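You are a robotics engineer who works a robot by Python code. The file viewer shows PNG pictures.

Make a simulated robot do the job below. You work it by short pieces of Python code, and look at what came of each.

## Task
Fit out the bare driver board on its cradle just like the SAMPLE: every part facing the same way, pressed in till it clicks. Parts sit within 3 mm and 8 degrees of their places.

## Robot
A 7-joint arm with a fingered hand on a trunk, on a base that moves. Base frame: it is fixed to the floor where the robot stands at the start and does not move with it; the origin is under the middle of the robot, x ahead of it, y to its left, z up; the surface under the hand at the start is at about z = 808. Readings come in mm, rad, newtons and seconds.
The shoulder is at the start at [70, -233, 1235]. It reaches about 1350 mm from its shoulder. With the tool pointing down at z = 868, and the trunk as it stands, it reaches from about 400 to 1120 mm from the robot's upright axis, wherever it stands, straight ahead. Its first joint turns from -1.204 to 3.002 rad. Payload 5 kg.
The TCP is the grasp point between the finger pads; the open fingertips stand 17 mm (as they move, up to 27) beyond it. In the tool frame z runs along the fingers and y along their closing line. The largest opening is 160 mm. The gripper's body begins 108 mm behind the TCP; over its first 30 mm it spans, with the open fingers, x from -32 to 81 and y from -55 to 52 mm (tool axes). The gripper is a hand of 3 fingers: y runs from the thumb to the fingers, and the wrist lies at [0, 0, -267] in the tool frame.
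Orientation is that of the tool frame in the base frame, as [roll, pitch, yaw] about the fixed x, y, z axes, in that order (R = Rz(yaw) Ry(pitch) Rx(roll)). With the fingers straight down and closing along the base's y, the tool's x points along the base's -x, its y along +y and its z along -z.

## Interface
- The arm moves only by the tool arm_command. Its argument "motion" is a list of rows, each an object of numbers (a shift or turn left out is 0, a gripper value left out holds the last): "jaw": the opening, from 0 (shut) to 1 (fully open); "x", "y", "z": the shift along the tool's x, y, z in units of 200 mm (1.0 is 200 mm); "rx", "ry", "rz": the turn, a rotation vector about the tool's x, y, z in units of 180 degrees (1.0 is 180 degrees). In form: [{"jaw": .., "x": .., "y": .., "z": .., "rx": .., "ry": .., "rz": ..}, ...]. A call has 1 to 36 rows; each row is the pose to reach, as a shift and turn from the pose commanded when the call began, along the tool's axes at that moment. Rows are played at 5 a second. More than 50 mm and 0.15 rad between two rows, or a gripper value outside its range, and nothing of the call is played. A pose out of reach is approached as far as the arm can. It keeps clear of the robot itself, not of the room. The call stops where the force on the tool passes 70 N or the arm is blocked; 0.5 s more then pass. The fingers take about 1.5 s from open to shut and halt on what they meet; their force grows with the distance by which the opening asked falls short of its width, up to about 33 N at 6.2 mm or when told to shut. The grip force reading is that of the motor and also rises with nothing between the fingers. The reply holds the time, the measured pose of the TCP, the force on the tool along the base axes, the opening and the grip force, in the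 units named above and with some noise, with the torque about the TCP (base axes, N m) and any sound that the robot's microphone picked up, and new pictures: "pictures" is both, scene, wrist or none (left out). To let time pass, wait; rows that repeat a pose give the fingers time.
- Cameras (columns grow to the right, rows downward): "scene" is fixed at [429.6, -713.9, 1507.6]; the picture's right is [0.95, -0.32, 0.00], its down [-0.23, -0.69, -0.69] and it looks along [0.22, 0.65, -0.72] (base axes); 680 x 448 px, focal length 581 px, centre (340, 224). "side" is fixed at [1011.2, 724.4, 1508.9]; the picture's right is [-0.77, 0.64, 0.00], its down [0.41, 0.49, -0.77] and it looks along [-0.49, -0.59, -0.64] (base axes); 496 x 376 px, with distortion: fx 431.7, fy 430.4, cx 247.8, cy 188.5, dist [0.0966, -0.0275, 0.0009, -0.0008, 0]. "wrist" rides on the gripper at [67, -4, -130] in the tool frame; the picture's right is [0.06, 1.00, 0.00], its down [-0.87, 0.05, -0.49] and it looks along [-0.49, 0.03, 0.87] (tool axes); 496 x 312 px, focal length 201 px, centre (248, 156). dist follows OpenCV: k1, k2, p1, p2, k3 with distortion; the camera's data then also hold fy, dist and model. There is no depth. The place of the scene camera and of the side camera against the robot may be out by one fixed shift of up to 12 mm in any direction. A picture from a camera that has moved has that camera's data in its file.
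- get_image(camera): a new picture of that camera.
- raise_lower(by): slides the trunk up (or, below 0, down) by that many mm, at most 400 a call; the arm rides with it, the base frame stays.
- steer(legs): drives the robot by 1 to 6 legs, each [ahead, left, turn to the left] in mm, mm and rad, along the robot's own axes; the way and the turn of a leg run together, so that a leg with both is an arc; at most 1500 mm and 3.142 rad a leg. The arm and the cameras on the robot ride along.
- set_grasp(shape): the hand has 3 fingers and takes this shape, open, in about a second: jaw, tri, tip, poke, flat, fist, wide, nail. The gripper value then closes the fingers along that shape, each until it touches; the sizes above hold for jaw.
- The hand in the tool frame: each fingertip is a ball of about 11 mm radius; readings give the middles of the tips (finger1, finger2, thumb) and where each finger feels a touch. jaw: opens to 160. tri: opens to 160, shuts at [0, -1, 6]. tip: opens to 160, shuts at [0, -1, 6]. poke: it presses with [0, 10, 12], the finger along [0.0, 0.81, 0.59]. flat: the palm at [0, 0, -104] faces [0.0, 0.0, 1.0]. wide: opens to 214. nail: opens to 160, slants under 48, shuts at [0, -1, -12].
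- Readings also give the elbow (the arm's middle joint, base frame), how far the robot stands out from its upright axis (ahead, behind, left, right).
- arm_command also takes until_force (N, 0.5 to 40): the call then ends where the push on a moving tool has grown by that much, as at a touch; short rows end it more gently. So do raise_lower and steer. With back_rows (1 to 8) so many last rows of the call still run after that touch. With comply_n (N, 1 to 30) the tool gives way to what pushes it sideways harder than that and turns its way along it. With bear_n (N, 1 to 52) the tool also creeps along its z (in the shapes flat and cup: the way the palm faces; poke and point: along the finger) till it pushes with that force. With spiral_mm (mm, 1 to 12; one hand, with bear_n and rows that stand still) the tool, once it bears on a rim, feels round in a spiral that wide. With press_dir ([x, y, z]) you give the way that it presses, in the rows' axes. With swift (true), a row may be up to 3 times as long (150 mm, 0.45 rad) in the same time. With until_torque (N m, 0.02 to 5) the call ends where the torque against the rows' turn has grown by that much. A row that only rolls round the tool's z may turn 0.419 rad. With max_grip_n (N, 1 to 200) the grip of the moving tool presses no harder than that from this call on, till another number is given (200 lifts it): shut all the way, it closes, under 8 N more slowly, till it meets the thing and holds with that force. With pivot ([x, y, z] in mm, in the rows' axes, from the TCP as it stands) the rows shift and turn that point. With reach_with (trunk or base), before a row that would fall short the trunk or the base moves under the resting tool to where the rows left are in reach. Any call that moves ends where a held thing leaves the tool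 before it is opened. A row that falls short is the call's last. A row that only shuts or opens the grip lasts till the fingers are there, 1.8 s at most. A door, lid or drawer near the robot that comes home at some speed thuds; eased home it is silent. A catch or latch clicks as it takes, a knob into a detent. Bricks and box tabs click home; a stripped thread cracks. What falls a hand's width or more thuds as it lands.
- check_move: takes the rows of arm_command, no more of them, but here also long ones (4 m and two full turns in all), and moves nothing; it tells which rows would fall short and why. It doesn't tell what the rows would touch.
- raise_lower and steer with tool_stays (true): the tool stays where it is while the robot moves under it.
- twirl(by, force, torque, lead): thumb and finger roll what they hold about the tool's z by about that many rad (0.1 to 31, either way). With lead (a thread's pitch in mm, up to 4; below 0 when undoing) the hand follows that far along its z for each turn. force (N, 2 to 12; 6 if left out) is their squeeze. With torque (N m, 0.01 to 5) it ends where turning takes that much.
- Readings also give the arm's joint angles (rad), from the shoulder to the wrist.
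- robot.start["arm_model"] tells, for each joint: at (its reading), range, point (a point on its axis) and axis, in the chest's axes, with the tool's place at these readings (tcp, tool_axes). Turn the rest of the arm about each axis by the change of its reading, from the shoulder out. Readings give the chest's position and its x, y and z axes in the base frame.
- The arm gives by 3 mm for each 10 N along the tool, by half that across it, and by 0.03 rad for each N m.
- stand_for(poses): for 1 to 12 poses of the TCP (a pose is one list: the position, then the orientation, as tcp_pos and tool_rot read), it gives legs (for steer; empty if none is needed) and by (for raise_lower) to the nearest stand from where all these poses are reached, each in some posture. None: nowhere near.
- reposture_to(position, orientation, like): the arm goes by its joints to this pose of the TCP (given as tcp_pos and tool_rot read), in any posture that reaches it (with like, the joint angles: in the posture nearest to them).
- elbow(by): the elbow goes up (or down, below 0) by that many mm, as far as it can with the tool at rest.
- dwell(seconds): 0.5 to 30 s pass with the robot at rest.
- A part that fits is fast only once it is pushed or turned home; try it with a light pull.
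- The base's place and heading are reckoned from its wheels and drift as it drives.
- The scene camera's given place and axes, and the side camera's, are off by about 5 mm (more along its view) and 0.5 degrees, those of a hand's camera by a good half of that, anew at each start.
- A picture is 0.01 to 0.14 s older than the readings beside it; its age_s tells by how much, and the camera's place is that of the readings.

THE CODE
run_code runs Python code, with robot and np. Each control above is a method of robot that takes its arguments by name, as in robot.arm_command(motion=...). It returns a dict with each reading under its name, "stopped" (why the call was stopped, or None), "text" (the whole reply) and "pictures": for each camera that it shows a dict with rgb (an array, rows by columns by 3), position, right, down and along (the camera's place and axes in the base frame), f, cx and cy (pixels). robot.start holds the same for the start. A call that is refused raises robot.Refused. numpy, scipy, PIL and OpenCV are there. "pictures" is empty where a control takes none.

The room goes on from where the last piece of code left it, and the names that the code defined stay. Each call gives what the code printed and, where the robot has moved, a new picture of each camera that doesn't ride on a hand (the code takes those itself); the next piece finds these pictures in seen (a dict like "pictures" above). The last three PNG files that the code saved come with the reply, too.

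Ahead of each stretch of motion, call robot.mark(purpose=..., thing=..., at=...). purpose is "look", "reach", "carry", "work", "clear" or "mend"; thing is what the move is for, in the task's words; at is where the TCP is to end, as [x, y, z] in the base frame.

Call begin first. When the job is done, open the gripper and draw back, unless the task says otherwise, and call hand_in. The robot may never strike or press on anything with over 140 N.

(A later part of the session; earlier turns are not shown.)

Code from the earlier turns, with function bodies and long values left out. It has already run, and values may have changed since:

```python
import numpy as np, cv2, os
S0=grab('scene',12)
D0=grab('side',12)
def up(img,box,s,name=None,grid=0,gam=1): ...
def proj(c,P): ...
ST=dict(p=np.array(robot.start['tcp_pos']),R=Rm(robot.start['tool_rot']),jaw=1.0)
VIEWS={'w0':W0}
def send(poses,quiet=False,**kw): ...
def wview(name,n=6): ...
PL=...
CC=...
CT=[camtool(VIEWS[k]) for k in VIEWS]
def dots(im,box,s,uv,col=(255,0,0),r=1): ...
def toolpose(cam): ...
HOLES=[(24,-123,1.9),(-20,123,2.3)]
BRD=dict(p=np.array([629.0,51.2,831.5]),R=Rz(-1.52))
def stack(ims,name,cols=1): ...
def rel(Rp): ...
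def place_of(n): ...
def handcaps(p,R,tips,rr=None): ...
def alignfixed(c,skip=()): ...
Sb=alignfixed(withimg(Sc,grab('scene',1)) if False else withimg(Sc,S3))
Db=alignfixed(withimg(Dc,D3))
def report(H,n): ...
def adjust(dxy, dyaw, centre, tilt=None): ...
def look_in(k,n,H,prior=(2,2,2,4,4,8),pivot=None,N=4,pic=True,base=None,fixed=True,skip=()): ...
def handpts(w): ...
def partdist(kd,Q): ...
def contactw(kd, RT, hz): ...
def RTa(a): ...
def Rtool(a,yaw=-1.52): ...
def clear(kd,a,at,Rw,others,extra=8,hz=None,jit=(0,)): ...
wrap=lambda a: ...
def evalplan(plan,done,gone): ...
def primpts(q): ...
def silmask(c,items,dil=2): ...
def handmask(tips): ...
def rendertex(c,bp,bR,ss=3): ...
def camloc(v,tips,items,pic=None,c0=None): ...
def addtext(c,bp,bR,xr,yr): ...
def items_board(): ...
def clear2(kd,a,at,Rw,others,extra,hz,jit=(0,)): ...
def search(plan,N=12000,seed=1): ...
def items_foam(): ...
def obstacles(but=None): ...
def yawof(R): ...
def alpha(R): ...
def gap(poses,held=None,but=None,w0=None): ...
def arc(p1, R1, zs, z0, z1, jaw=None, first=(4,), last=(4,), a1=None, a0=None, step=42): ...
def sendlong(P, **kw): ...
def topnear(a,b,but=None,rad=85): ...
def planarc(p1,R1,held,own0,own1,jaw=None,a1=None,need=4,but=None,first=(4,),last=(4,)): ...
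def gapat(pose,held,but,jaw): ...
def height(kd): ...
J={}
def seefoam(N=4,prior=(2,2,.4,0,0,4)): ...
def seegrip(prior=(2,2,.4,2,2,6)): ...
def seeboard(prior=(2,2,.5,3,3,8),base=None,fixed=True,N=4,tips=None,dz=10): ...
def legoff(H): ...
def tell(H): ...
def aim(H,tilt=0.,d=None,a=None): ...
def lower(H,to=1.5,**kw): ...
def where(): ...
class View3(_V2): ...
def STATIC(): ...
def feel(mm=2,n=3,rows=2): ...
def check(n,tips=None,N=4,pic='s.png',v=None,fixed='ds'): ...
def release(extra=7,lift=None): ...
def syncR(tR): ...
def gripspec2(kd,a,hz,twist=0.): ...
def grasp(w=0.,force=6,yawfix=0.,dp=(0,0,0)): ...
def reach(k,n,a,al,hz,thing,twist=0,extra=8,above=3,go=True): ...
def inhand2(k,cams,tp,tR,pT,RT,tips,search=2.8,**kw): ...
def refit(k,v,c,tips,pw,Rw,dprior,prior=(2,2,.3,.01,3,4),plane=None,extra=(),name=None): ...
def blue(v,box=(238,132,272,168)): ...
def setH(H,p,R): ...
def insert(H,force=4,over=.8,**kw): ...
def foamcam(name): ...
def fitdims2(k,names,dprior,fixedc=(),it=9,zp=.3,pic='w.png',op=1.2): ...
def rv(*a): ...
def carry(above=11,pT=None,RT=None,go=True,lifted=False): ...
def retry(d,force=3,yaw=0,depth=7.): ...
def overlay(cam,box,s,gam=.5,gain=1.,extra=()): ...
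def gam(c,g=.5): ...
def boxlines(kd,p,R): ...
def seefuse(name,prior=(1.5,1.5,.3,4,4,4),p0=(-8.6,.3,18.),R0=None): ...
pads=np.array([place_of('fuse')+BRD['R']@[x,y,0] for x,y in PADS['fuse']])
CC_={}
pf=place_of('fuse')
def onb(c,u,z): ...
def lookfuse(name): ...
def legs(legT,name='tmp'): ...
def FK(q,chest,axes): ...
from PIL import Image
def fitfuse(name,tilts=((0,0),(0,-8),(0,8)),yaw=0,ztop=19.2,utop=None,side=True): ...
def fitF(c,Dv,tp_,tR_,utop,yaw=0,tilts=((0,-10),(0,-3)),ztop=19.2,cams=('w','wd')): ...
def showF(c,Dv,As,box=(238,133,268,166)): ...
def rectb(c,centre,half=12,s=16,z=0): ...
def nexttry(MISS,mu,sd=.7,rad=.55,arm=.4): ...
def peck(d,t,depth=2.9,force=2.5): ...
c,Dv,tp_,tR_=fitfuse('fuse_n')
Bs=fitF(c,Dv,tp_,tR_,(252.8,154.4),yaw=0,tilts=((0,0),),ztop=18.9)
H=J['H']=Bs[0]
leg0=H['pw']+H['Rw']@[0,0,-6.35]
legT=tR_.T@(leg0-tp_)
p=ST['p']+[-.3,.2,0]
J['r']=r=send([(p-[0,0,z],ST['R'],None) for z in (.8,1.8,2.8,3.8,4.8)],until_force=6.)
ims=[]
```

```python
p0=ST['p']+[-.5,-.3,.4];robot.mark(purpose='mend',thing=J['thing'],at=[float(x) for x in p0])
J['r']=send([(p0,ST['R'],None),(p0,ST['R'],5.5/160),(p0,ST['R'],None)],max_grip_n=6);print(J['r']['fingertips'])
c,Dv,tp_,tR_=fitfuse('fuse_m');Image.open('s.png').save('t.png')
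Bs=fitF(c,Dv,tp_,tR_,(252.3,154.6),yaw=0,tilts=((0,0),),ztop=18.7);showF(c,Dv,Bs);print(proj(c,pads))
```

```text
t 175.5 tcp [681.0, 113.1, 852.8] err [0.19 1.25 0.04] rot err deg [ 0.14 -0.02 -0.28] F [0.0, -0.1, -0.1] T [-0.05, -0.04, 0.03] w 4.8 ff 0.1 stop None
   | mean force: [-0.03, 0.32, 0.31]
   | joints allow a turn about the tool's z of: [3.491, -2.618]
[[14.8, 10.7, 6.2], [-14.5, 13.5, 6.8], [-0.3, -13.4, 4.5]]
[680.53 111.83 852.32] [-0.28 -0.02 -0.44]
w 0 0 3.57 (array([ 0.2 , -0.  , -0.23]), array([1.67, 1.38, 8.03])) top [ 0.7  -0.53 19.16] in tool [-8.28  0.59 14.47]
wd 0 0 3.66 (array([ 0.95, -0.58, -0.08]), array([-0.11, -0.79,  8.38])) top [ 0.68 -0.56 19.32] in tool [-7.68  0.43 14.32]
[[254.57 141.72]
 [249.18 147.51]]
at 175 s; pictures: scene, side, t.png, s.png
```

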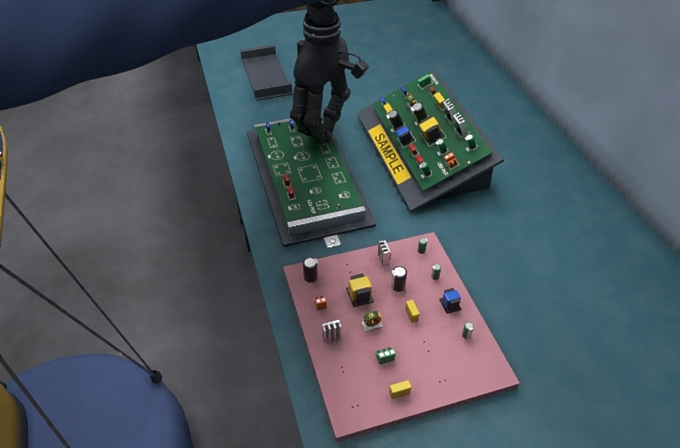

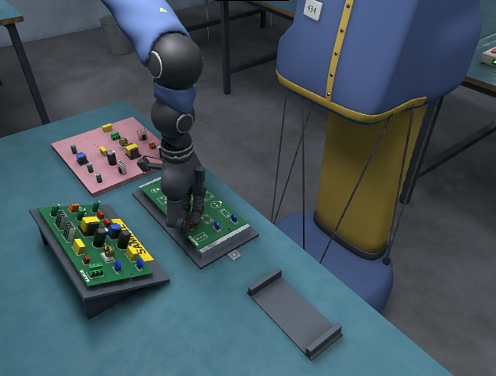

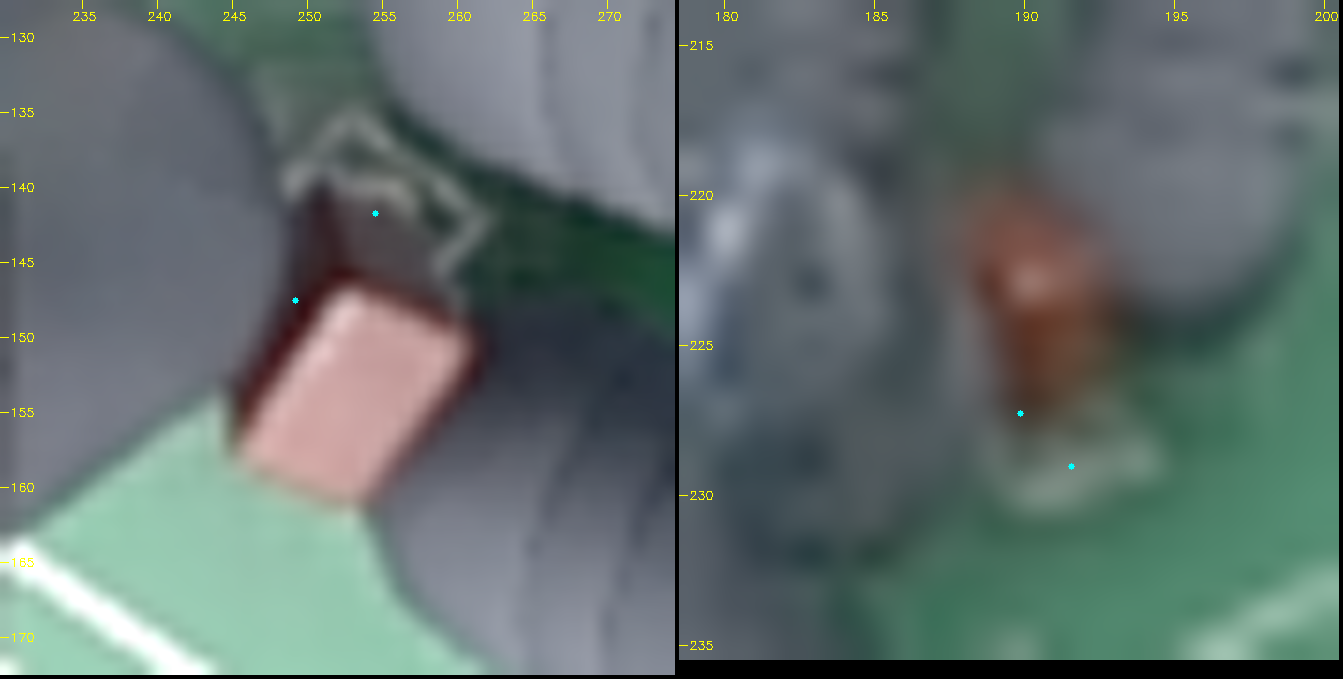

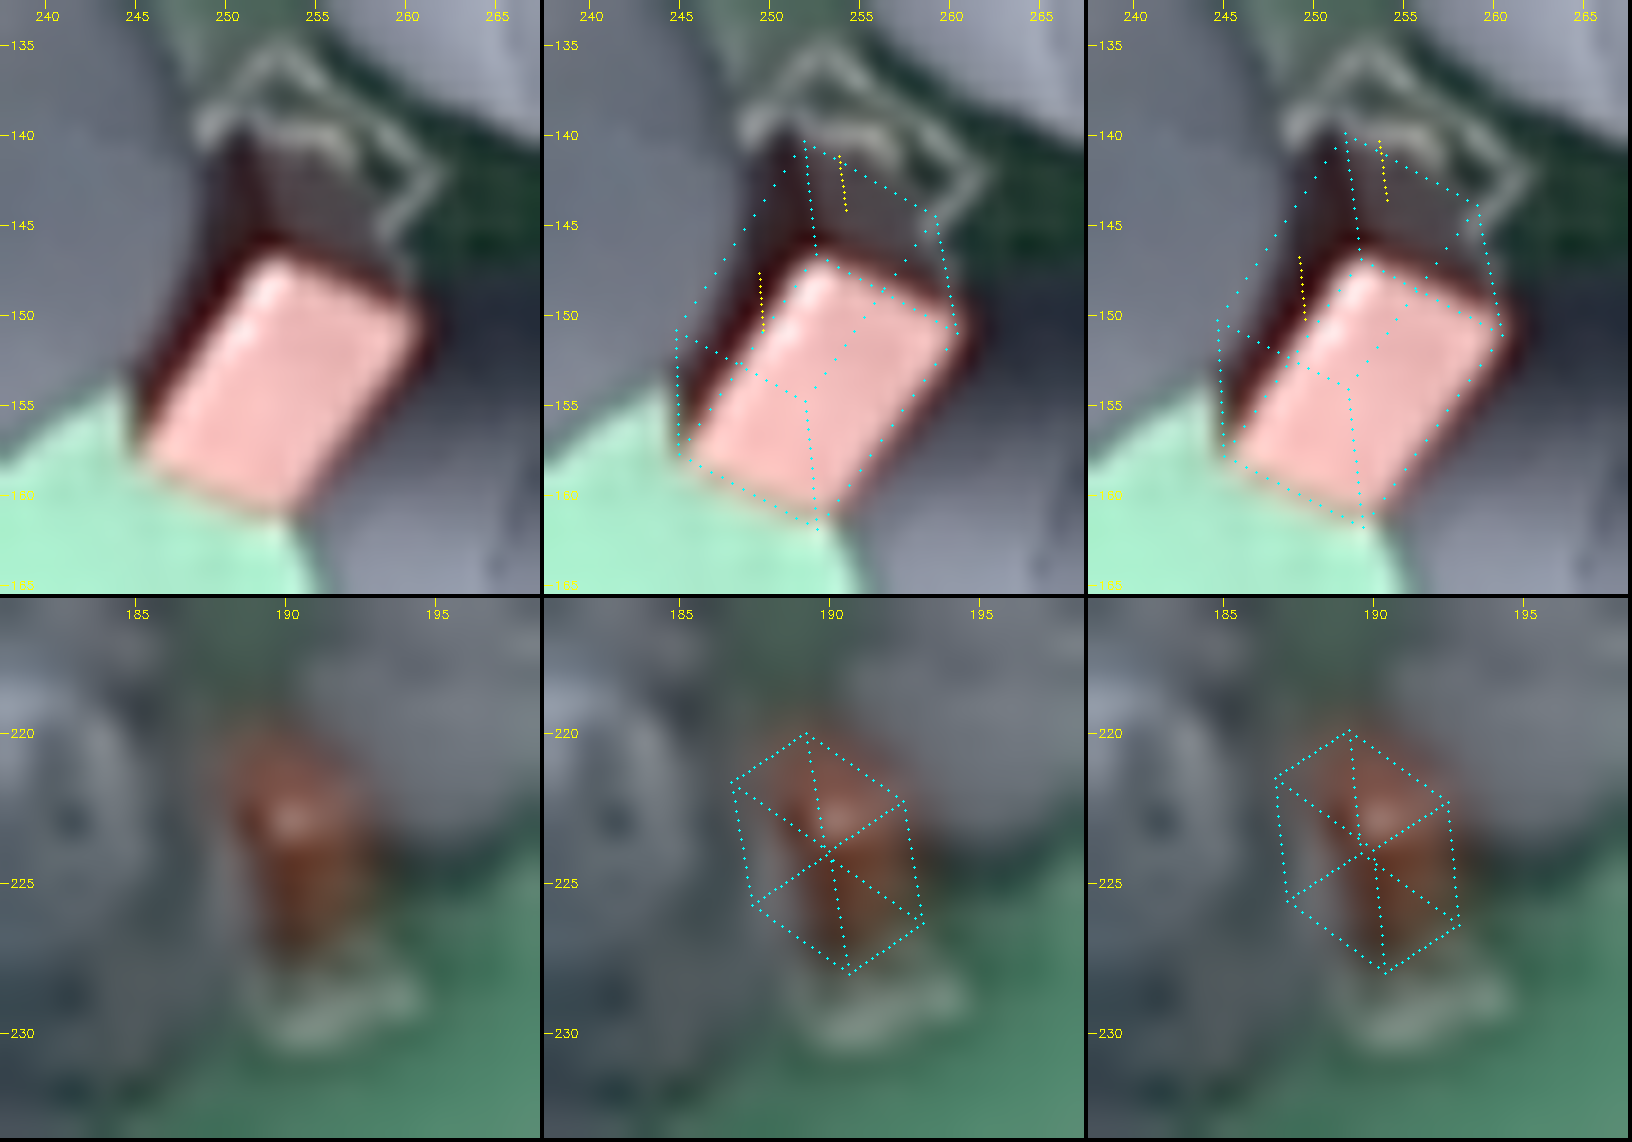

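```python
def quad(c,L,z):
    Q_=np.array([onb(c,u,z) for u in L]);print(np.round(Q_[:,:2],2).tolist());return Q_
print('m top');Q_=quad(c,[(252.3,146.4),(261.0,150.2),(253.0,161.6),(244.7,158.2)],19.25);print(Q_.mean(0))
print('m bot');quad(c,[(250.7,139.3),(258.6,143.4)],6.35)
c2=CC_['fuse_s'];print('s top');Q_=quad(c2,[(252.3,148.2),(260.5,152.8),(252.2,163.0),(244.2,159.0)],19.25);print(Q_.mean(0))
print('s bot');quad(c2,[(250.8,141.0),(257.8,145.0)],6.35)
ims=[]
for cc in (c,c2):
    box=(243,132,266,158);a=np.clip((cc['rgbf']-3)*5.5,0,255);im=up(a,box,30,None,1,1);dots(im,box,30,proj(cc,pads),(0,255,255),3);ims.append(im)
stack(ims,'s.png',2)
print(np.round(c['rgbf'][136:151,246:264].mean(-1)).astype(int))
```

```text
m top
[[5.49, -5.65], [-1.64, -7.36], [-3.45, 3.96], [3.45, 5.68]]
[ 0.96 -0.84 19.25]
m bot
[[5.99, -5.16], [-1.3, -6.45]]
s top
[[5.82, -7.43], [-1.52, -8.09], [-2.09, 2.93], [5.03, 3.81]]
[ 1.81 -2.19 19.25]
s bot
[[6.56, -6.58], [-0.15, -7.19]]
[[18 17 26 23 19 24 34 29 34 24  9 10 17 27 34 37 40 42]
 [20 17 22 20 21 29 25 19 26 36 19 11  8 13 24 33 37 39]
 [21 17 17 23 27 25 21 14 15 21 26 22 13 10 15 20 28 34]
 [22 18 22 36 34 25 29 22 23 23 23 24 25 20 12  8 10 14]
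 [23 19 22 36 21 11 24 32 36 38 39 24 19 35 23 10  8  8]
 [24 21 18 20 10  6 13 19 22 21 31 29 13 22 30 19 11  9]
 [27 25 20 12  9  6 10 15 16 14 19 21 10  8 17 25 20 10]
 [28 26 22 13  9  6  8 13 14 15 15 16 15 11 19 28 16  8]
 [28 27 22 12  8  7  6 12 13 14 14 15 15 22 30 18  9  9]
 [29 27 22 10  7  7  6 10 14 15 14 15 18 29 19  9  8  9]
 [29 27 20  9  7  6  5  7 11 12 14 14 16 21 12  7  7  8]
 [29 26 17  8  5  7 23 36 22 16 13 12 12 15 17  9  7  8]
 [30 24 12  7  5 23 60 73 52 43 28 18 12 12 17  8  7  8]
 [29 20  9  6 10 44 80 71 61 61 52 46 30 18 17  7  6  7]
 [27 15  8  7 31 64 71 63 59 61 61 60 53 46 32 12  6  7]]
at 175 s; pictures: s.png
```

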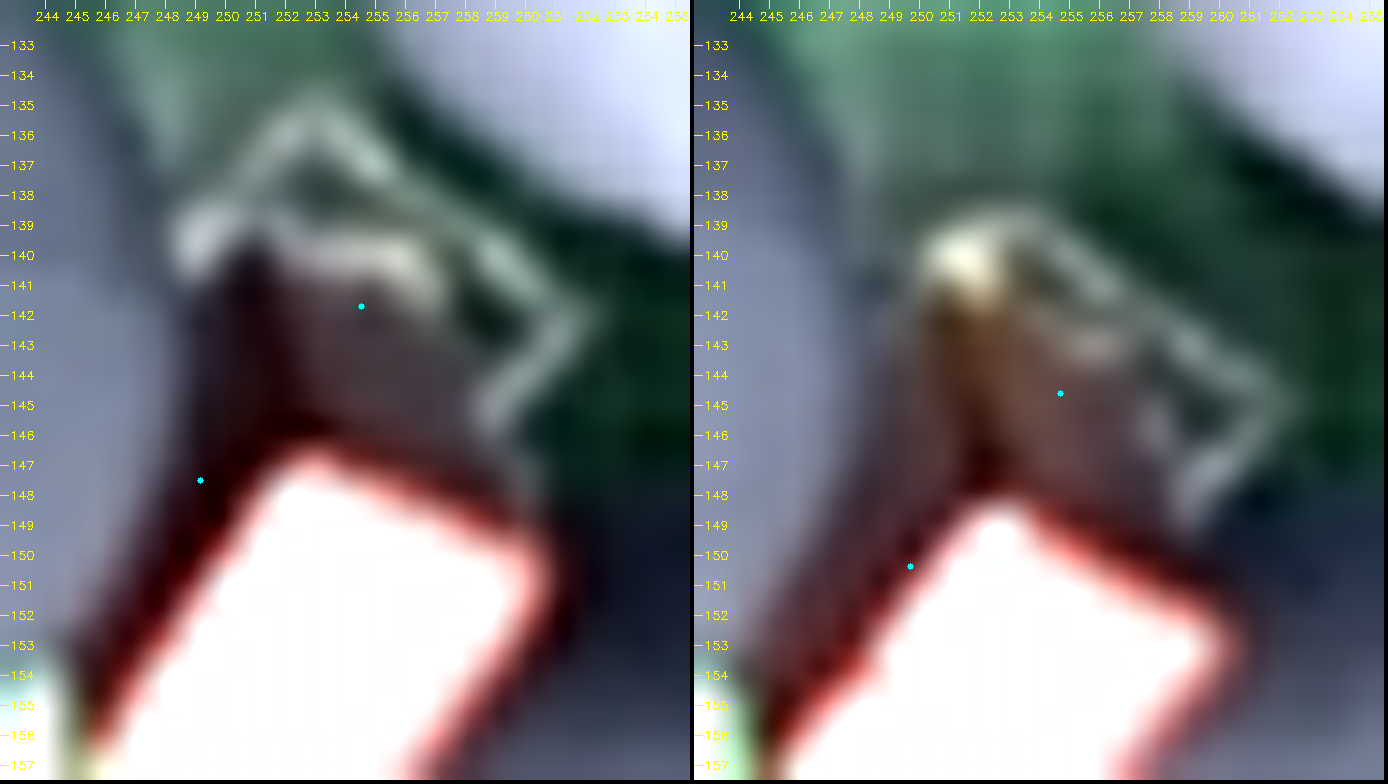

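```python
p0=ST['p']+[0,0,.9]
J['r']=send([(p0,ST['R'],None),(p0,ST['R'],0.),(p0,ST['R'],0.)],max_grip_n=6);print(J['r']['fingertips'])
c,Dv,tp_,tR_=fitfuse('fuse_k')
box=(243,132,266,165);a=np.clip((c['rgbf']-3)*4,0,255);im=up(a,box,28,None,1,1);dots(im,box,28,proj(c,pads),(0,255,255),3);stack([im],'s.png',1)
print(np.round(c['rgbf'][136:155,250:265].mean(-1)).astype(int))
```

```text
t 176.7 tcp [681.1, 113.1, 852.8] err [ 0.57  1.27 -0.42] rot err deg [ 0.14 -0.02 -0.28] F [0.5, 0.0, 0.0] T [-0.02, -0.02, -0.03] w 1.3 ff 5.9 stop None
   | mean force: [-0.24, 0.46, 0.0]
   | touch: [-, [-10.2, 3.7, 5.0], [-5.9, -3.2, 4.5]]
   | joints allow a turn about the tool's z of: [3.491, -2.618]
[[15.0, 6.0, 4.1], [-14.5, 11.0, 6.3], [-0.1, -11.6, 3.7]]
[680.64 111.87 852.27] [ 0.11  0.04 -0.95]
[[13 11 19 29 35 37 38 39 42 45 43 38 41 44 47]
 [16 15 11 13 26 33 36 38 39 43 44 36 39 43 46]
 [18 17 10  2  6 15 26 34 38 40 43 39 37 41 44]
 [21 20 18 10 16 25 17 21 32 36 38 39 36 38 43]
 [24 22 20 15 37 57 38 21 20 31 30 31 32 35 40]
 [26 23 21 10 25 34 29 30 17 18 30 27 22 21 31]
 [27 25 22  9 17 22 25 31 17 10 18 29 29 15 13]
 [28 26 23  9 14 23 25 27 20 12 23 36 22 10  6]
 [29 27 24  8  8 22 25 26 27 26 35 22 11  9  6]
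 [31 28 24  8  4 19 24 25 28 32 22 12 11 10  6]
 [31 30 25  8  2 14 21 24 26 27 15 10 10  8  7]
 [31 29 22 13 32 26 21 22 24 25 21 13 10 10 12]
 [29 24 21 49 75 53 27 20 22 27 30 12  7  9 11]
 [26 26 54 83 71 60 45 36 22 23 25 10  5  7  8]
 [26 49 83 74 59 59 60 59 44 25 21 16  6  6  7]
 [41 67 73 64 59 59 61 62 61 48 32 26 10  6  7]
 [67 69 66 62 59 58 58 59 61 58 45 27  8  7  7]
 [71 68 65 62 61 61 59 59 60 58 45 22  7  8  8]
 [67 65 65 63 62 62 60 62 59 49 27 11  8  9  9]]
at 177 s; pictures: scene, side, s.png
```

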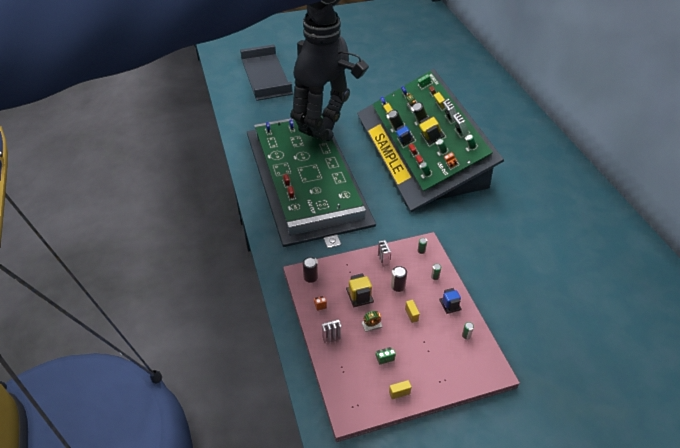

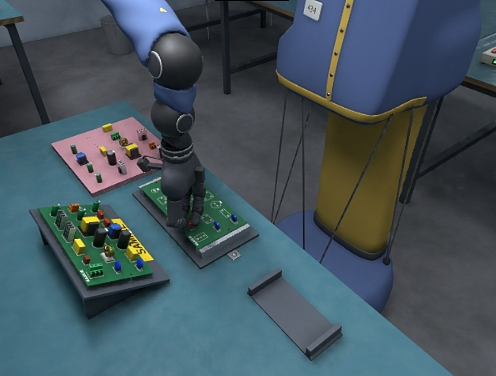

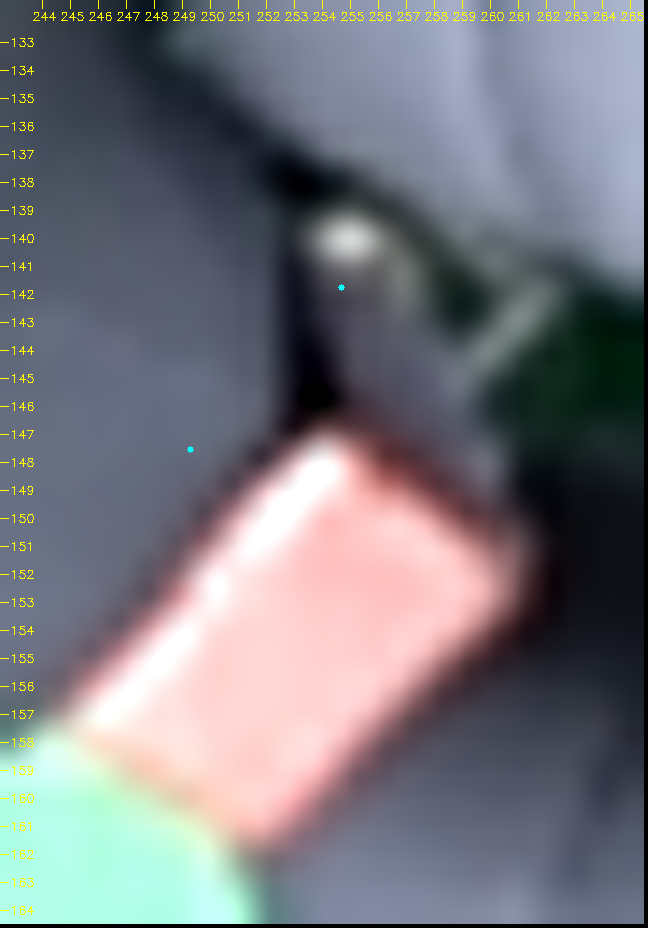

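```python
print('top');Q_=quad(c,[(254.3,146.5),(261.2,151.8),(252.0,162.4),(244.6,157.5)],19.25);print(Q_.mean(0))
print('bot');B_=quad(c,[(253.1,139.9),(259.2,144.7)],6.35)
lean=B_.mean(0)[:2]-Q_[:2].mean(0)[:2];print('lean',lean,np.degrees(lean/12.9),'legs',Q_.mean(0)[:2]+lean*19.25/12.9)
e=Q_[3]-Q_[0]+Q_[2]-Q_[1];f=Q_[0]-Q_[1]+Q_[3]-Q_[2];print('yaw',np.degrees(np.arctan2(-e[0],e[1])),np.degrees(np.arctan2(f[1],f[0])))
```

```text
top
[[4.41, -6.49], [-2.53, -6.42], [-3.19, 5.02], [4.03, 5.28]]
[ 0.68 -0.65 19.25]
bot
[[4.29, -5.95], [-2.32, -5.85]]
lean [0.05 0.55] [0.2  2.46] legs [0.75 0.17]
yaw 2.555743605943211 0.7217978930683094
at 177 s; pictures: none, as the robot has not moved
```

```python
legT=tR_.T@(pf+BRD['R']@[.8,.17,0]-tp_);p=ST['p']+[-.8,-.17,0]
J['r']=send([(ST['p']+[0,0,2.],ST['R'],None),(p+[0,0,3.5],ST['R'],None),(p+[0,0,2.4],ST['R'],None),(p+[0,0,1.3],ST['R'],None)]);print(J['r']['fingertips'])
def handlook(name):
    c,Dv,tp_,tR_=fitfuse(name);d=BRD['R'].T@(tp_+tR_@legT-pf);print('rigid legs',d)
    box=(243,132,266,165);a=np.clip((c['rgbf']-3)*4,0,255);im=up(a,box,28,None,1,1);dots(im,box,28,proj(c,pads),(0,255,255),3)
    c0=CC_['fuse_k'];i0=up(np.clip((c0['rgbf']-3)*4,0,255),box,28,None,1,1);stack([im,i0],'s.png',2)
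    print(np.round(c['rgbf'][136:155,250:265].mean(-1)).astype(int));return c,tp_,tR_,d
c,tp_,tR_,d=handlook('fuse_j')
```

```text
t 177.9 tcp [680.1, 112.6, 855.9] err [0.26 0.9  2.33] rot err deg [ 0.14 -0.02 -0.28] F [-0.3, -0.2, 0.2] T [-0.01, -0.02, 0.02] w 0.0 ff 5.9 stop None
   | touch: [-, [-10.9, 3.3, 6.5], [-5.3, -3.0, 5.9]]
   | joints allow a turn about the tool's z of: [3.491, -2.618]
[[15.0, 6.0, 4.1], [-14.5, 11.0, 6.3], [-0.1, -11.6, 3.7]]
[679.29 111.72 853.87] [-0.56  0.01  0.29]
rigid legs [-0.55 -0.03  1.59]
[[14 17 25 34 37 38 40 42 45 48 39 40 42 43 45]
 [15 12 10 20 31 36 37 39 43 46 37 37 40 43 44]
 [17 15  8 19 43 35 33 37 40 43 38 35 38 41 44]
 [19 17 15 40 78 49 32 29 33 38 38 33 36 40 43]
 [21 20 15 17 45 61 40 21 21 34 42 32 32 37 41]
 [24 22 18  6 22 40 28 19 18 37 47 26 21 30 36]
 [25 24 21  8 16 24 25 28 32 51 33 16 16 17 18]
 [27 26 22  9 13 22 25 28 32 30 17 14 15 10  6]
 [27 27 24  8  8 22 25 26 29 28 17 14 15 10  7]
 [30 28 24  9  5 18 23 25 28 32 22 14 14 11  7]
 [33 31 25  7  5 16 21 24 25 29 34 17 11  9  8]
 [33 30 20 20 36 31 20 20 23 27 33 16 11 11 11]
 [30 26 27 56 73 54 36 21 22 27 34 15  7  9 10]
 [28 32 59 80 72 68 64 43 27 23 25 19  7  5  6]
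 [33 58 83 74 64 65 66 63 51 32 23 23  8  4  6]
 [50 74 76 69 64 65 64 66 66 55 40 23  6  5  6]
 [62 71 70 67 64 64 62 63 67 65 55 27  6  5  6]
 [70 71 70 68 66 66 64 63 67 63 45 19  5  6  6]
 [70 70 70 68 68 67 66 66 63 44 20  9  7  8  8]]
at 178 s; pictures: scene, side, s.png
```

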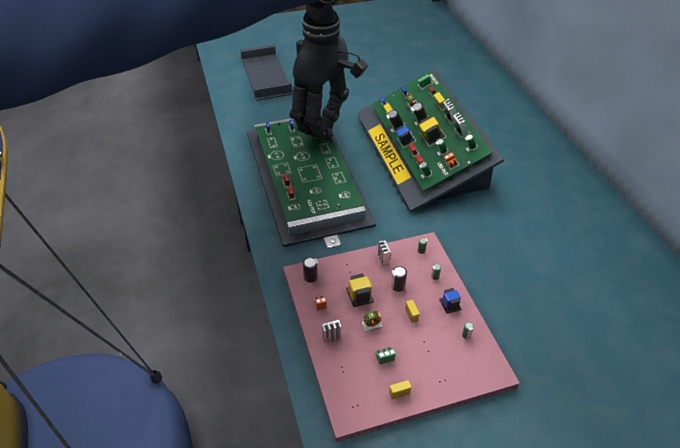

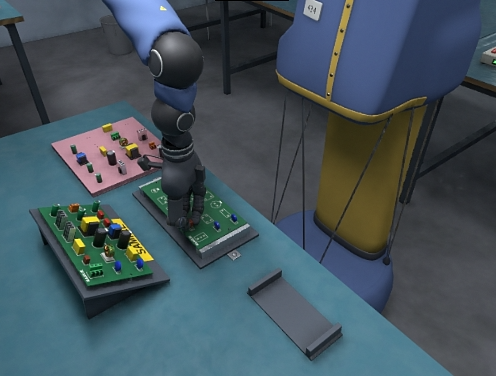

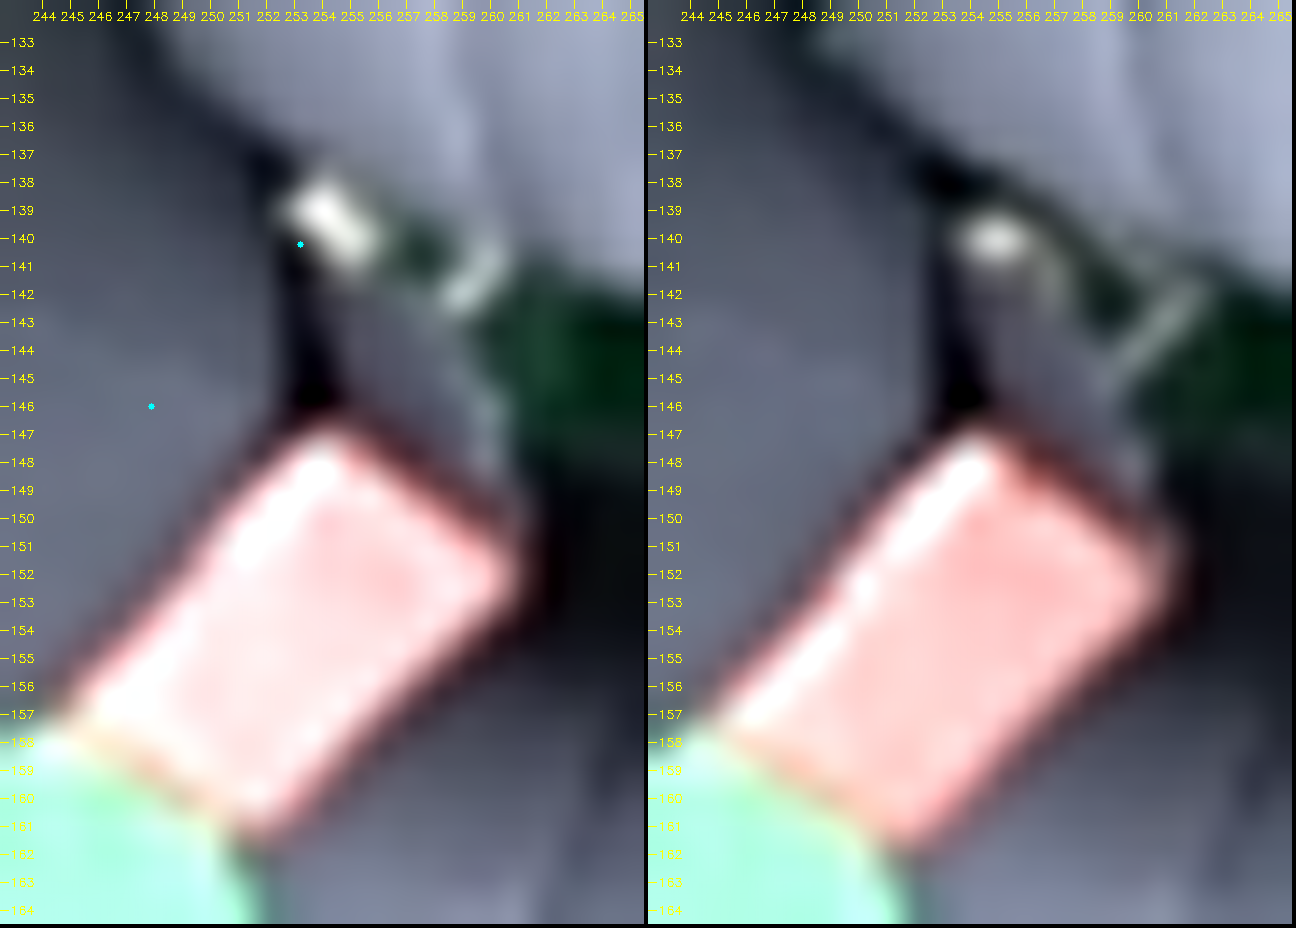

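```python
p=ST['p']+[.45,.05,0];h=d[2];robot.mark(purpose='work',thing=J['thing'],at=[float(x) for x in p-[0,0,h+2.5]])
J['r']=r=send([(p-[0,0,z],ST['R'],None) for z in (.6,1.3,2.1,2.9,3.7,4.4)],until_force=3.);d=legs(legT)
```

```text
t 179.5 tcp [680.7, 110.4, 852.4] err [ 0.96 -1.37  2.93] rot err deg [ 0.14 -0.02 -0.28] F [-0.2, -0.2, 2.1] T [0.02, 0.01, 0.05] w 0.0 ff 6.4 stop None
   | touch: [-, [-10.5, 3.5, 5.9], [-5.9, -3.1, 5.1]]
   | joints allow a turn about the tool's z of: [3.491, -2.618]
tool [679.54 110.73 851.4 ] err [-0.2  -1.04  1.94]
legs [-0.27 -1.   -0.87]
at 180 s; pictures: scene, side
```

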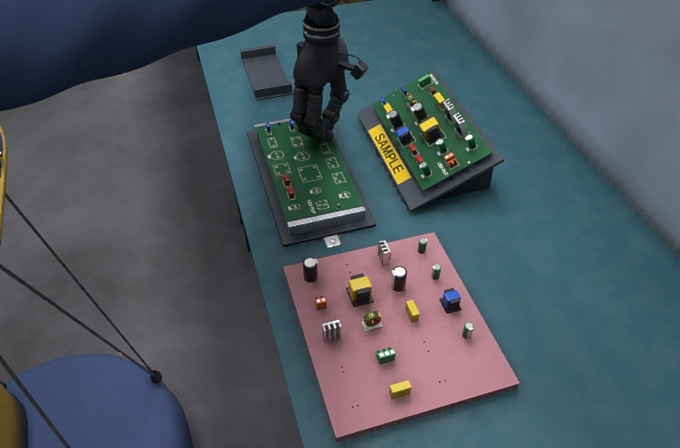

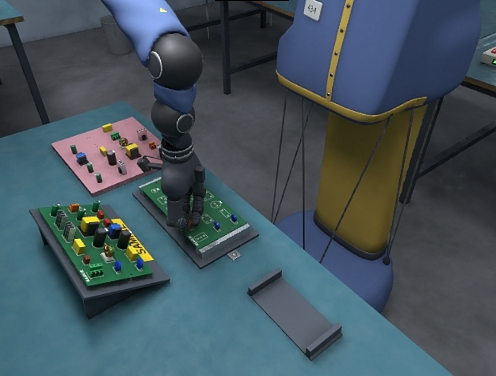

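```python
def legs2(legT,name='tmp',gain=.25):
    vv=wview(name,4);c,msg=camloc(vv,J['r']['fingertips'],items_board()+[(J['n'],place_of(J['n'])+[0,0,8],BRD['R'])]);tp,tR=toolpose(c);e=tp-ST['p']
    ST['p']=ST['p']+e*[gain,gain,1];d=BRD['R'].T@(tp+tR@legT-place_of(J['n']));J['dm']=d-BRD['R'].T@(tp-ST['p']);J['c']=c;print('tool',tp,'err',e,'legs',d,'mean',J['dm']);return d
def peck2(t,depth=2.9,force=2.5,lift=2.6):
    d=J['dm'];p=ST['p']+BRD['R']@np.r_[np.array(t)-d[:2],-d[2]]
    P=[((ST['p']+p)/2*[1,1,0]+[0,0,p[2]+lift],ST['R'],None)]+[(p-[0,0,z],ST['R'],None) for z in (-lift*.6,-.2,.9,2.,depth)]
    J['r']=send(P,quiet=True,until_force=force);r=J['r'];print(r['time_s'],'aim',t,'F',r['ft_force'],(r['stopped'] or '')[:16],r['fingertips'][1:],[l for l in r['text'].split('\n') if 'heard' in l])
    return legs2(legT)
ST['p']=ST['p']+[.35,.78,0];J['dm']=d+[.35,.78,0]
robot.mark(purpose='mend',thing=J['thing'],at=[float(x) for x in ST['p']-[0,0,1.5]])
d=peck2((.15,.1),depth=3.2,force=3)
```

```text
181.2 aim (0.15, 0.1) F [-0.4, 0.4, 0.2] stopped in row 6 [[-14.5, 11.0, 6.3], [-0.1, -11.6, 3.7]] []
tool [679.5  111.24 851.6 ] err [-0.47 -0.59  2.53] legs [-0.35 -0.5  -0.67] mean [-0.01 -0.05 -0.67]
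at 181 s; pictures: scene, side
```

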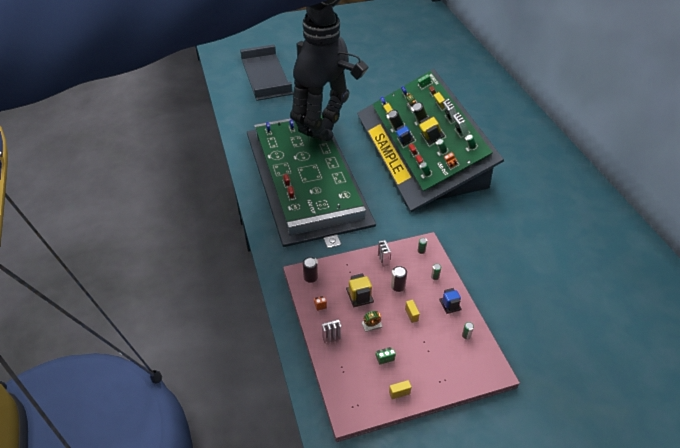

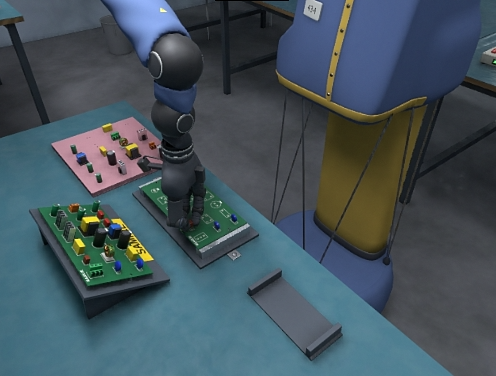

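```python
legT=legT-ST['R'].T@[0,0,-.4];J['dm']=J['dm']+[0,0,.4]
d=peck2((.6,.6),depth=3.2,force=3)
c,Dv,tp_,tR_=None,None,None,None
keep=ST['p'].copy();c,tp_,tR_,d=handlook('fuse_i');ST['p']=keep
```

```text
182.8 aim (0.6, 0.6) F [0.1, 0.2, 0.6] stopped in row 6 [[-14.7, 11.1, 7.3], [-0.1, -11.6, 3.7]] []
tool [681.07 113.24 851.61] err [0.6  0.92 2.94] legs [ 1.18  1.55 -0.26] mean [ 0.75  0.85 -0.26]
[681.07 113.24 851.61] [0.45 0.69 0.  ]
rigid legs [ 1.18  1.55 -0.26]
[[15 18 26 34 37 38 40 42 46 48 40 40 43 44 46]
 [17 14 11 22 32 37 37 39 43 46 37 38 41 43 45]
 [18 15 11 13 16 28 33 34 38 43 39 36 39 42 44]
 [20 18 20 31 23 43 50 46 38 37 38 35 37 40 44]
 [23 20 17 20 37 62 75 79 56 31 29 32 33 39 41]
 [24 22 18 14 22 30 33 41 50 27 13 14 26 39 38]
 [25 23 21 15 15 20 21 33 51 24  5  7 23 35 21]
 [26 25 22 15 12 23 25 26 29 15  7 23 39 21  5]
 [26 26 22 14  8 21 24 25 25 21 23 38 24  7  4]
 [28 26 23 12  5 17 23 24 26 28 32 21  8  6  5]
 [30 29 22  8  3 16 20 22 24 25 21  8  6  7  5]
 [30 29 20 13 32 36 21 18 22 24 19  9  7  9 10]
 [28 25 16 36 69 61 37 20 20 23 23 11  8 10 11]
 [26 25 35 47 67 69 62 43 26 20 21 15  8  7  8]
 [25 44 74 70 65 65 65 63 49 30 20 16  7  6  7]
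 [38 65 77 71 65 65 64 66 66 52 37 22  7  6  7]
 [63 73 73 67 64 63 62 63 65 64 55 32  9  6  7]
 [76 74 71 68 66 65 64 63 65 64 51 24  6  7  8]
 [73 71 70 68 67 66 66 67 64 54 30 12  7  9  9]]
at 183 s; pictures: scene, side, s.png
```

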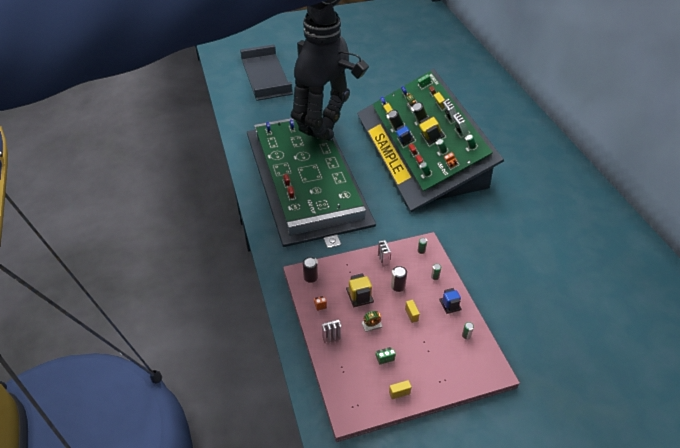

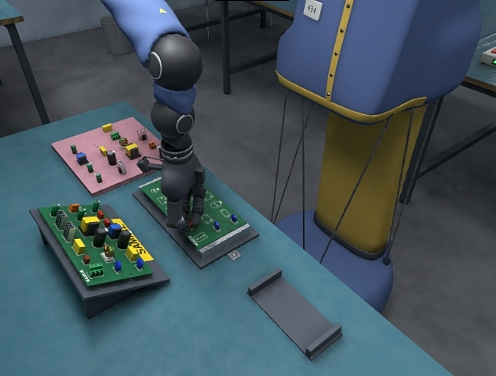

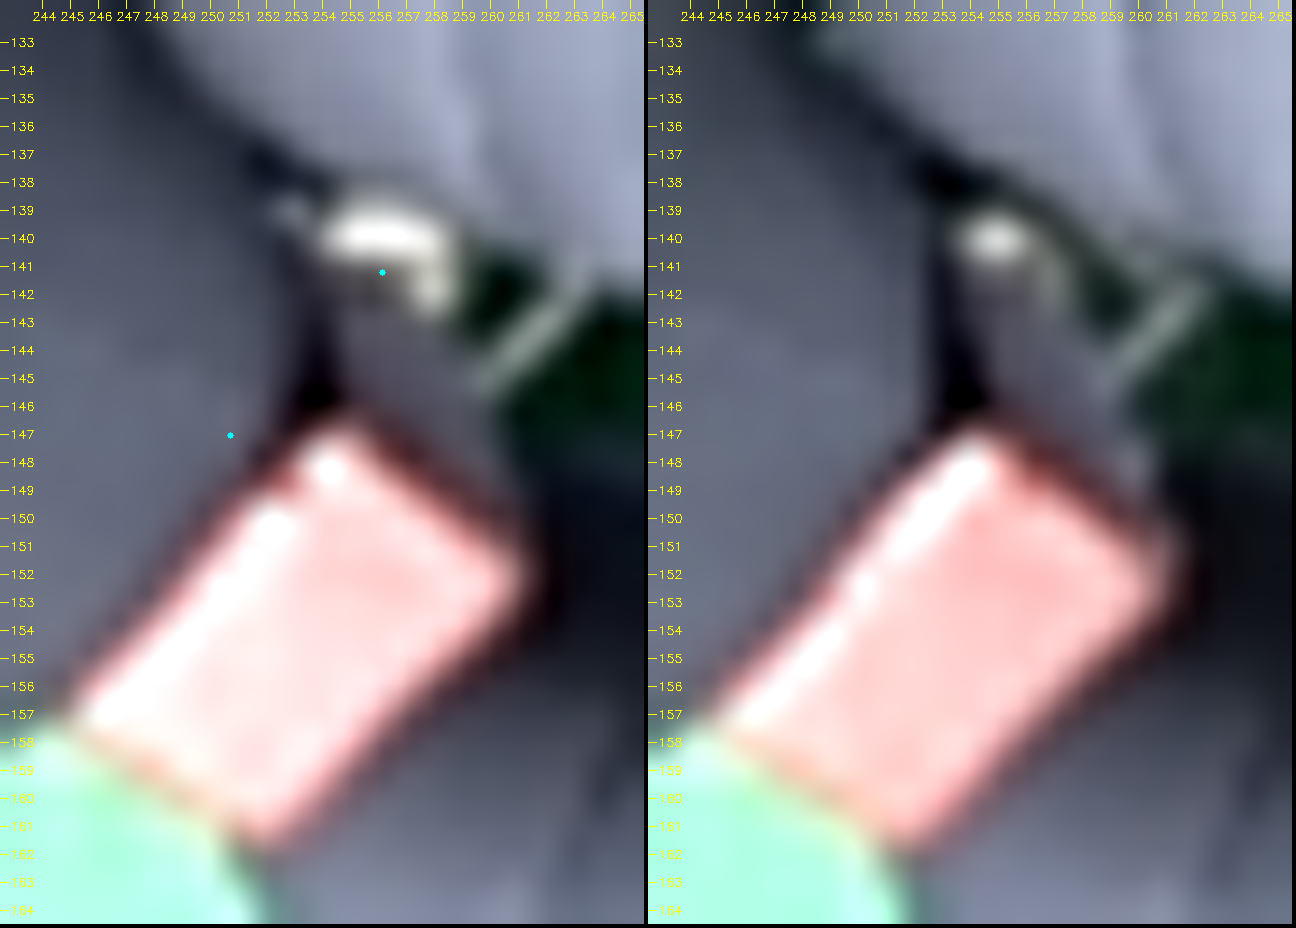

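```python
p0=ST['p'].copy();v=np.array([-1.0,-1.15,0])
robot.mark(purpose='work',thing=J['thing'],at=[float(x) for x in p0+v-[0,0,2.5]])
J['r']=r=send([(p0+v*s,ST['R'],None) for s in (0,.15,.3,.45,.6,.75,.9,1,1,1)],bear_n=2);print(r['fingertips'])
keep=ST['p'].copy();c,tp_,tR_,d=handlook('fuse_h');ST['p']=np.r_[keep[:2]*.75+tp_[:2]*.25,tp_[2]]
```

```text
t 185.0 tcp [680.1, 112.0, 853.0] err [0.48 0.61 1.39] rot err deg [ 0.14 -0.02 -0.28] F [0.4, 1.4, 1.9] T [0.03, -0.02, 0.01] w 0.0 ff 6.3 stop None
   | mean force: [0.35, 0.53, 1.98]
   | touch: [-, [-9.8, 3.5, 4.8], [-5.9, -2.5, 4.9]]
   | joints allow a turn about the tool's z of: [3.491, -2.618]
[[15.0, 6.0, 4.1], [-14.8, 10.0, 6.2], [-0.1, -11.6, 3.7]]
[679.87 111.57 851.28] [ 0.25  0.17 -0.32]
rigid legs [ 0.03 -0.15 -0.59]
[[13 18 28 34 37 38 40 42 45 47 39 40 42 43 45]
 [14 12 12 24 33 37 38 39 42 45 37 37 40 42 44]
 [16 13  6  5 15 27 34 37 39 42 38 35 38 41 44]
 [17 15 11 11 14 17 23 35 36 37 37 33 35 39 41]
 [20 18 19 32 39 40 24 21 31 27 28 30 31 37 39]
 [23 21 18 20 31 46 37 15 16 28 23 16 17 28 35]
 [24 22 20 14 22 31 34 14  6 18 28 24 12 13 18]
 [25 25 21 12 21 25 27 19 13 21 30 18  9  9  6]
 [26 26 23 10 18 25 26 26 30 33 20  9  8  9  6]
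 [28 27 23  7 14 23 25 26 28 30 14  8  9  9  7]
 [31 29 22  5  9 19 23 25 26 23 13 10 10  9  8]
 [31 28 17 20 34 22 20 23 25 25 15 11 11 11 10]
 [29 24 24 56 69 45 21 20 24 24 18  8  8  8  8]
 [26 24 50 78 73 66 45 27 21 22 18  7  6  6  7]
 [28 51 80 75 65 66 64 52 37 22 20  8  5  6  7]
 [47 75 77 70 65 66 66 67 63 42 25  8  5  7  7]
 [66 72 71 67 64 64 63 64 66 63 43 18  6  7  7]
 [69 70 70 68 66 66 64 63 65 62 35 10  6  8  8]
 [68 69 70 69 68 66 65 65 61 42 18  7  8  9  8]]
at 185 s; pictures: scene, side, s.png
```

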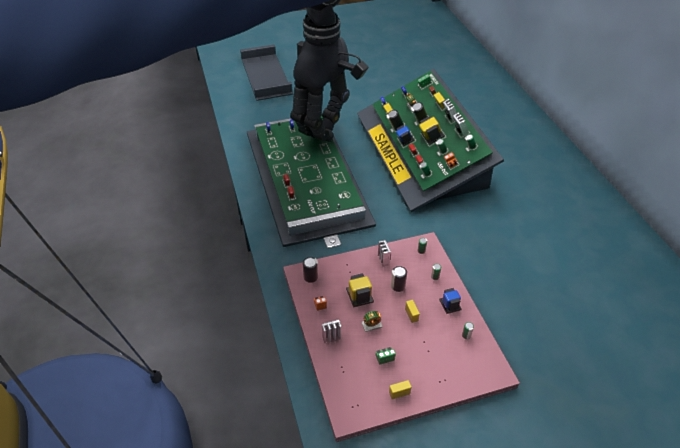

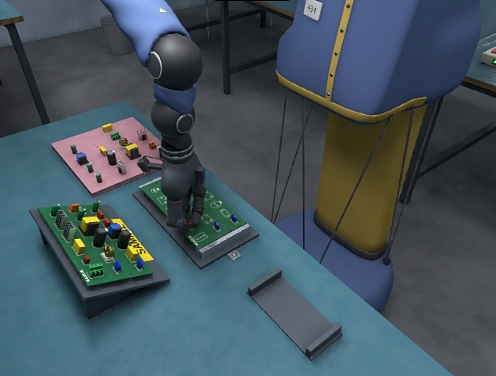

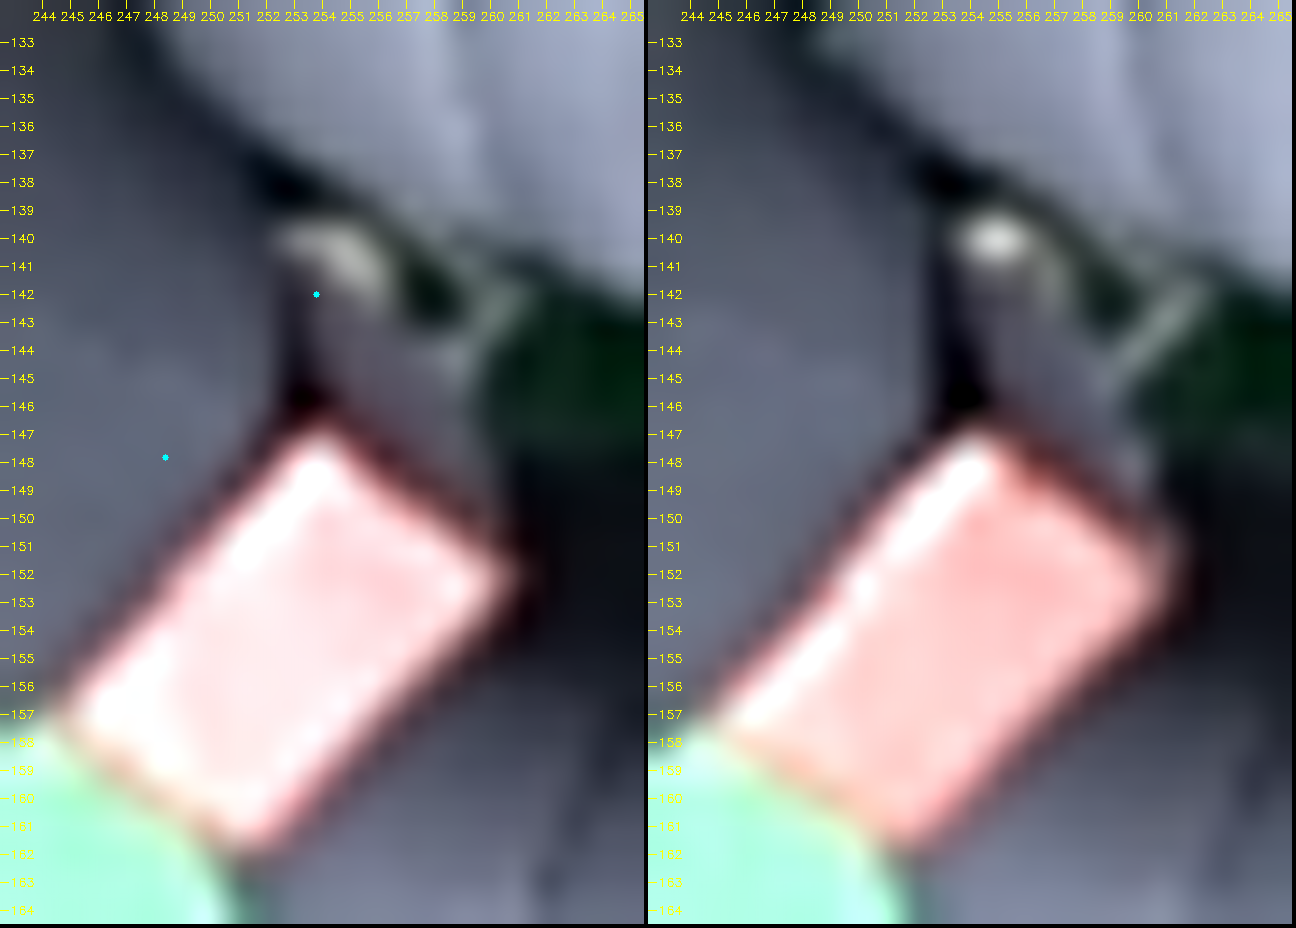

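```python
p0=ST['p'].copy();v=np.array([-2.2,1.6,0])
robot.mark(purpose='work',thing=J['thing'],at=[float(x) for x in p0+v-[0,0,2.5]])
J['r']=r=send([(p0+v*s,ST['R'],None) for s in (.15,.3,.4,.5,.6,.7,.8,.9,1,1,1)],bear_n=2);print(r['fingertips'])
keep=ST['p'].copy();c,tp_,tR_,d=handlook('fuse_g2');ST['p']=np.r_[keep[:2]*.75+tp_[:2]*.25,tp_[2]]
```

```text
t 187.7 tcp [677.1, 112.9, 850.7] err [-0.38 -0.14 -0.58] rot err deg [ 0.14 -0.02 -0.28] F [0.2, -0.2, -0.2] T [0.0, -0.03, -0.01] w 0.0 ff 5.7 stop None
   | mean force: [0.38, -0.37, 1.57]
   | touch: [-, [-10.5, 2.8, 4.8], [-5.0, -3.5, 5.0]]
   | joints allow a turn about the tool's z of: [3.491, -2.618]
[[15.0, 6.0, 4.1], [-14.6, 8.2, 4.5], [0.0, -9.2, 3.8]]
[677.37 113.35 849.86] [-0.12  0.31 -1.42]
rigid legs [-2.5   1.56 -2.01]
[[17 19 27 33 34 36 39 41 45 45 38 39 41 42 44]
 [18 15 20 37 38 34 37 39 41 44 37 37 39 42 44]
 [19 17 20 43 58 41 32 36 39 41 37 34 37 39 43]
 [21 18 15 19 33 44 25 26 33 37 38 33 34 38 41]
 [22 21 17 15 29 43 17  7 12 25 36 31 31 37 40]
 [23 23 19 16 19 28 10  4 19 33 20 10 15 29 36]
 [24 24 21 18 15 18 12 18 34 21  8  5  6  9 17]
 [25 24 22 19 16 18 21 27 21  8  6  6  6  5  6]
 [26 24 23 20 16 18 21 23 17 10  6  6  6  7  6]
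 [26 25 24 20 14 17 20 22 22 24 10  6  7  6  6]
 [29 29 24 16  9 15 19 20 22 26 11  7  7  6  7]
 [29 28 23 16 15 15 18 18 22 26 10  6  7  7  7]
 [29 27 32 48 46 22 16 19 21 26  8  2  5  7  8]
 [28 31 56 75 69 42 17 15 18 20  5  3  5  7  8]
 [26 36 68 70 67 64 43 17 15 17  5  5  6  6  7]
 [28 50 75 68 65 70 67 44 25 17  7  5  6  6  7]
 [41 70 77 68 66 67 69 66 52 34 13  5  6  6  7]
 [64 78 76 71 69 67 67 70 70 54 22  6  7  7  7]
 [77 77 74 72 71 71 67 62 57 33 11  7  7  7  7]]
at 188 s; pictures: scene, side, s.png
```

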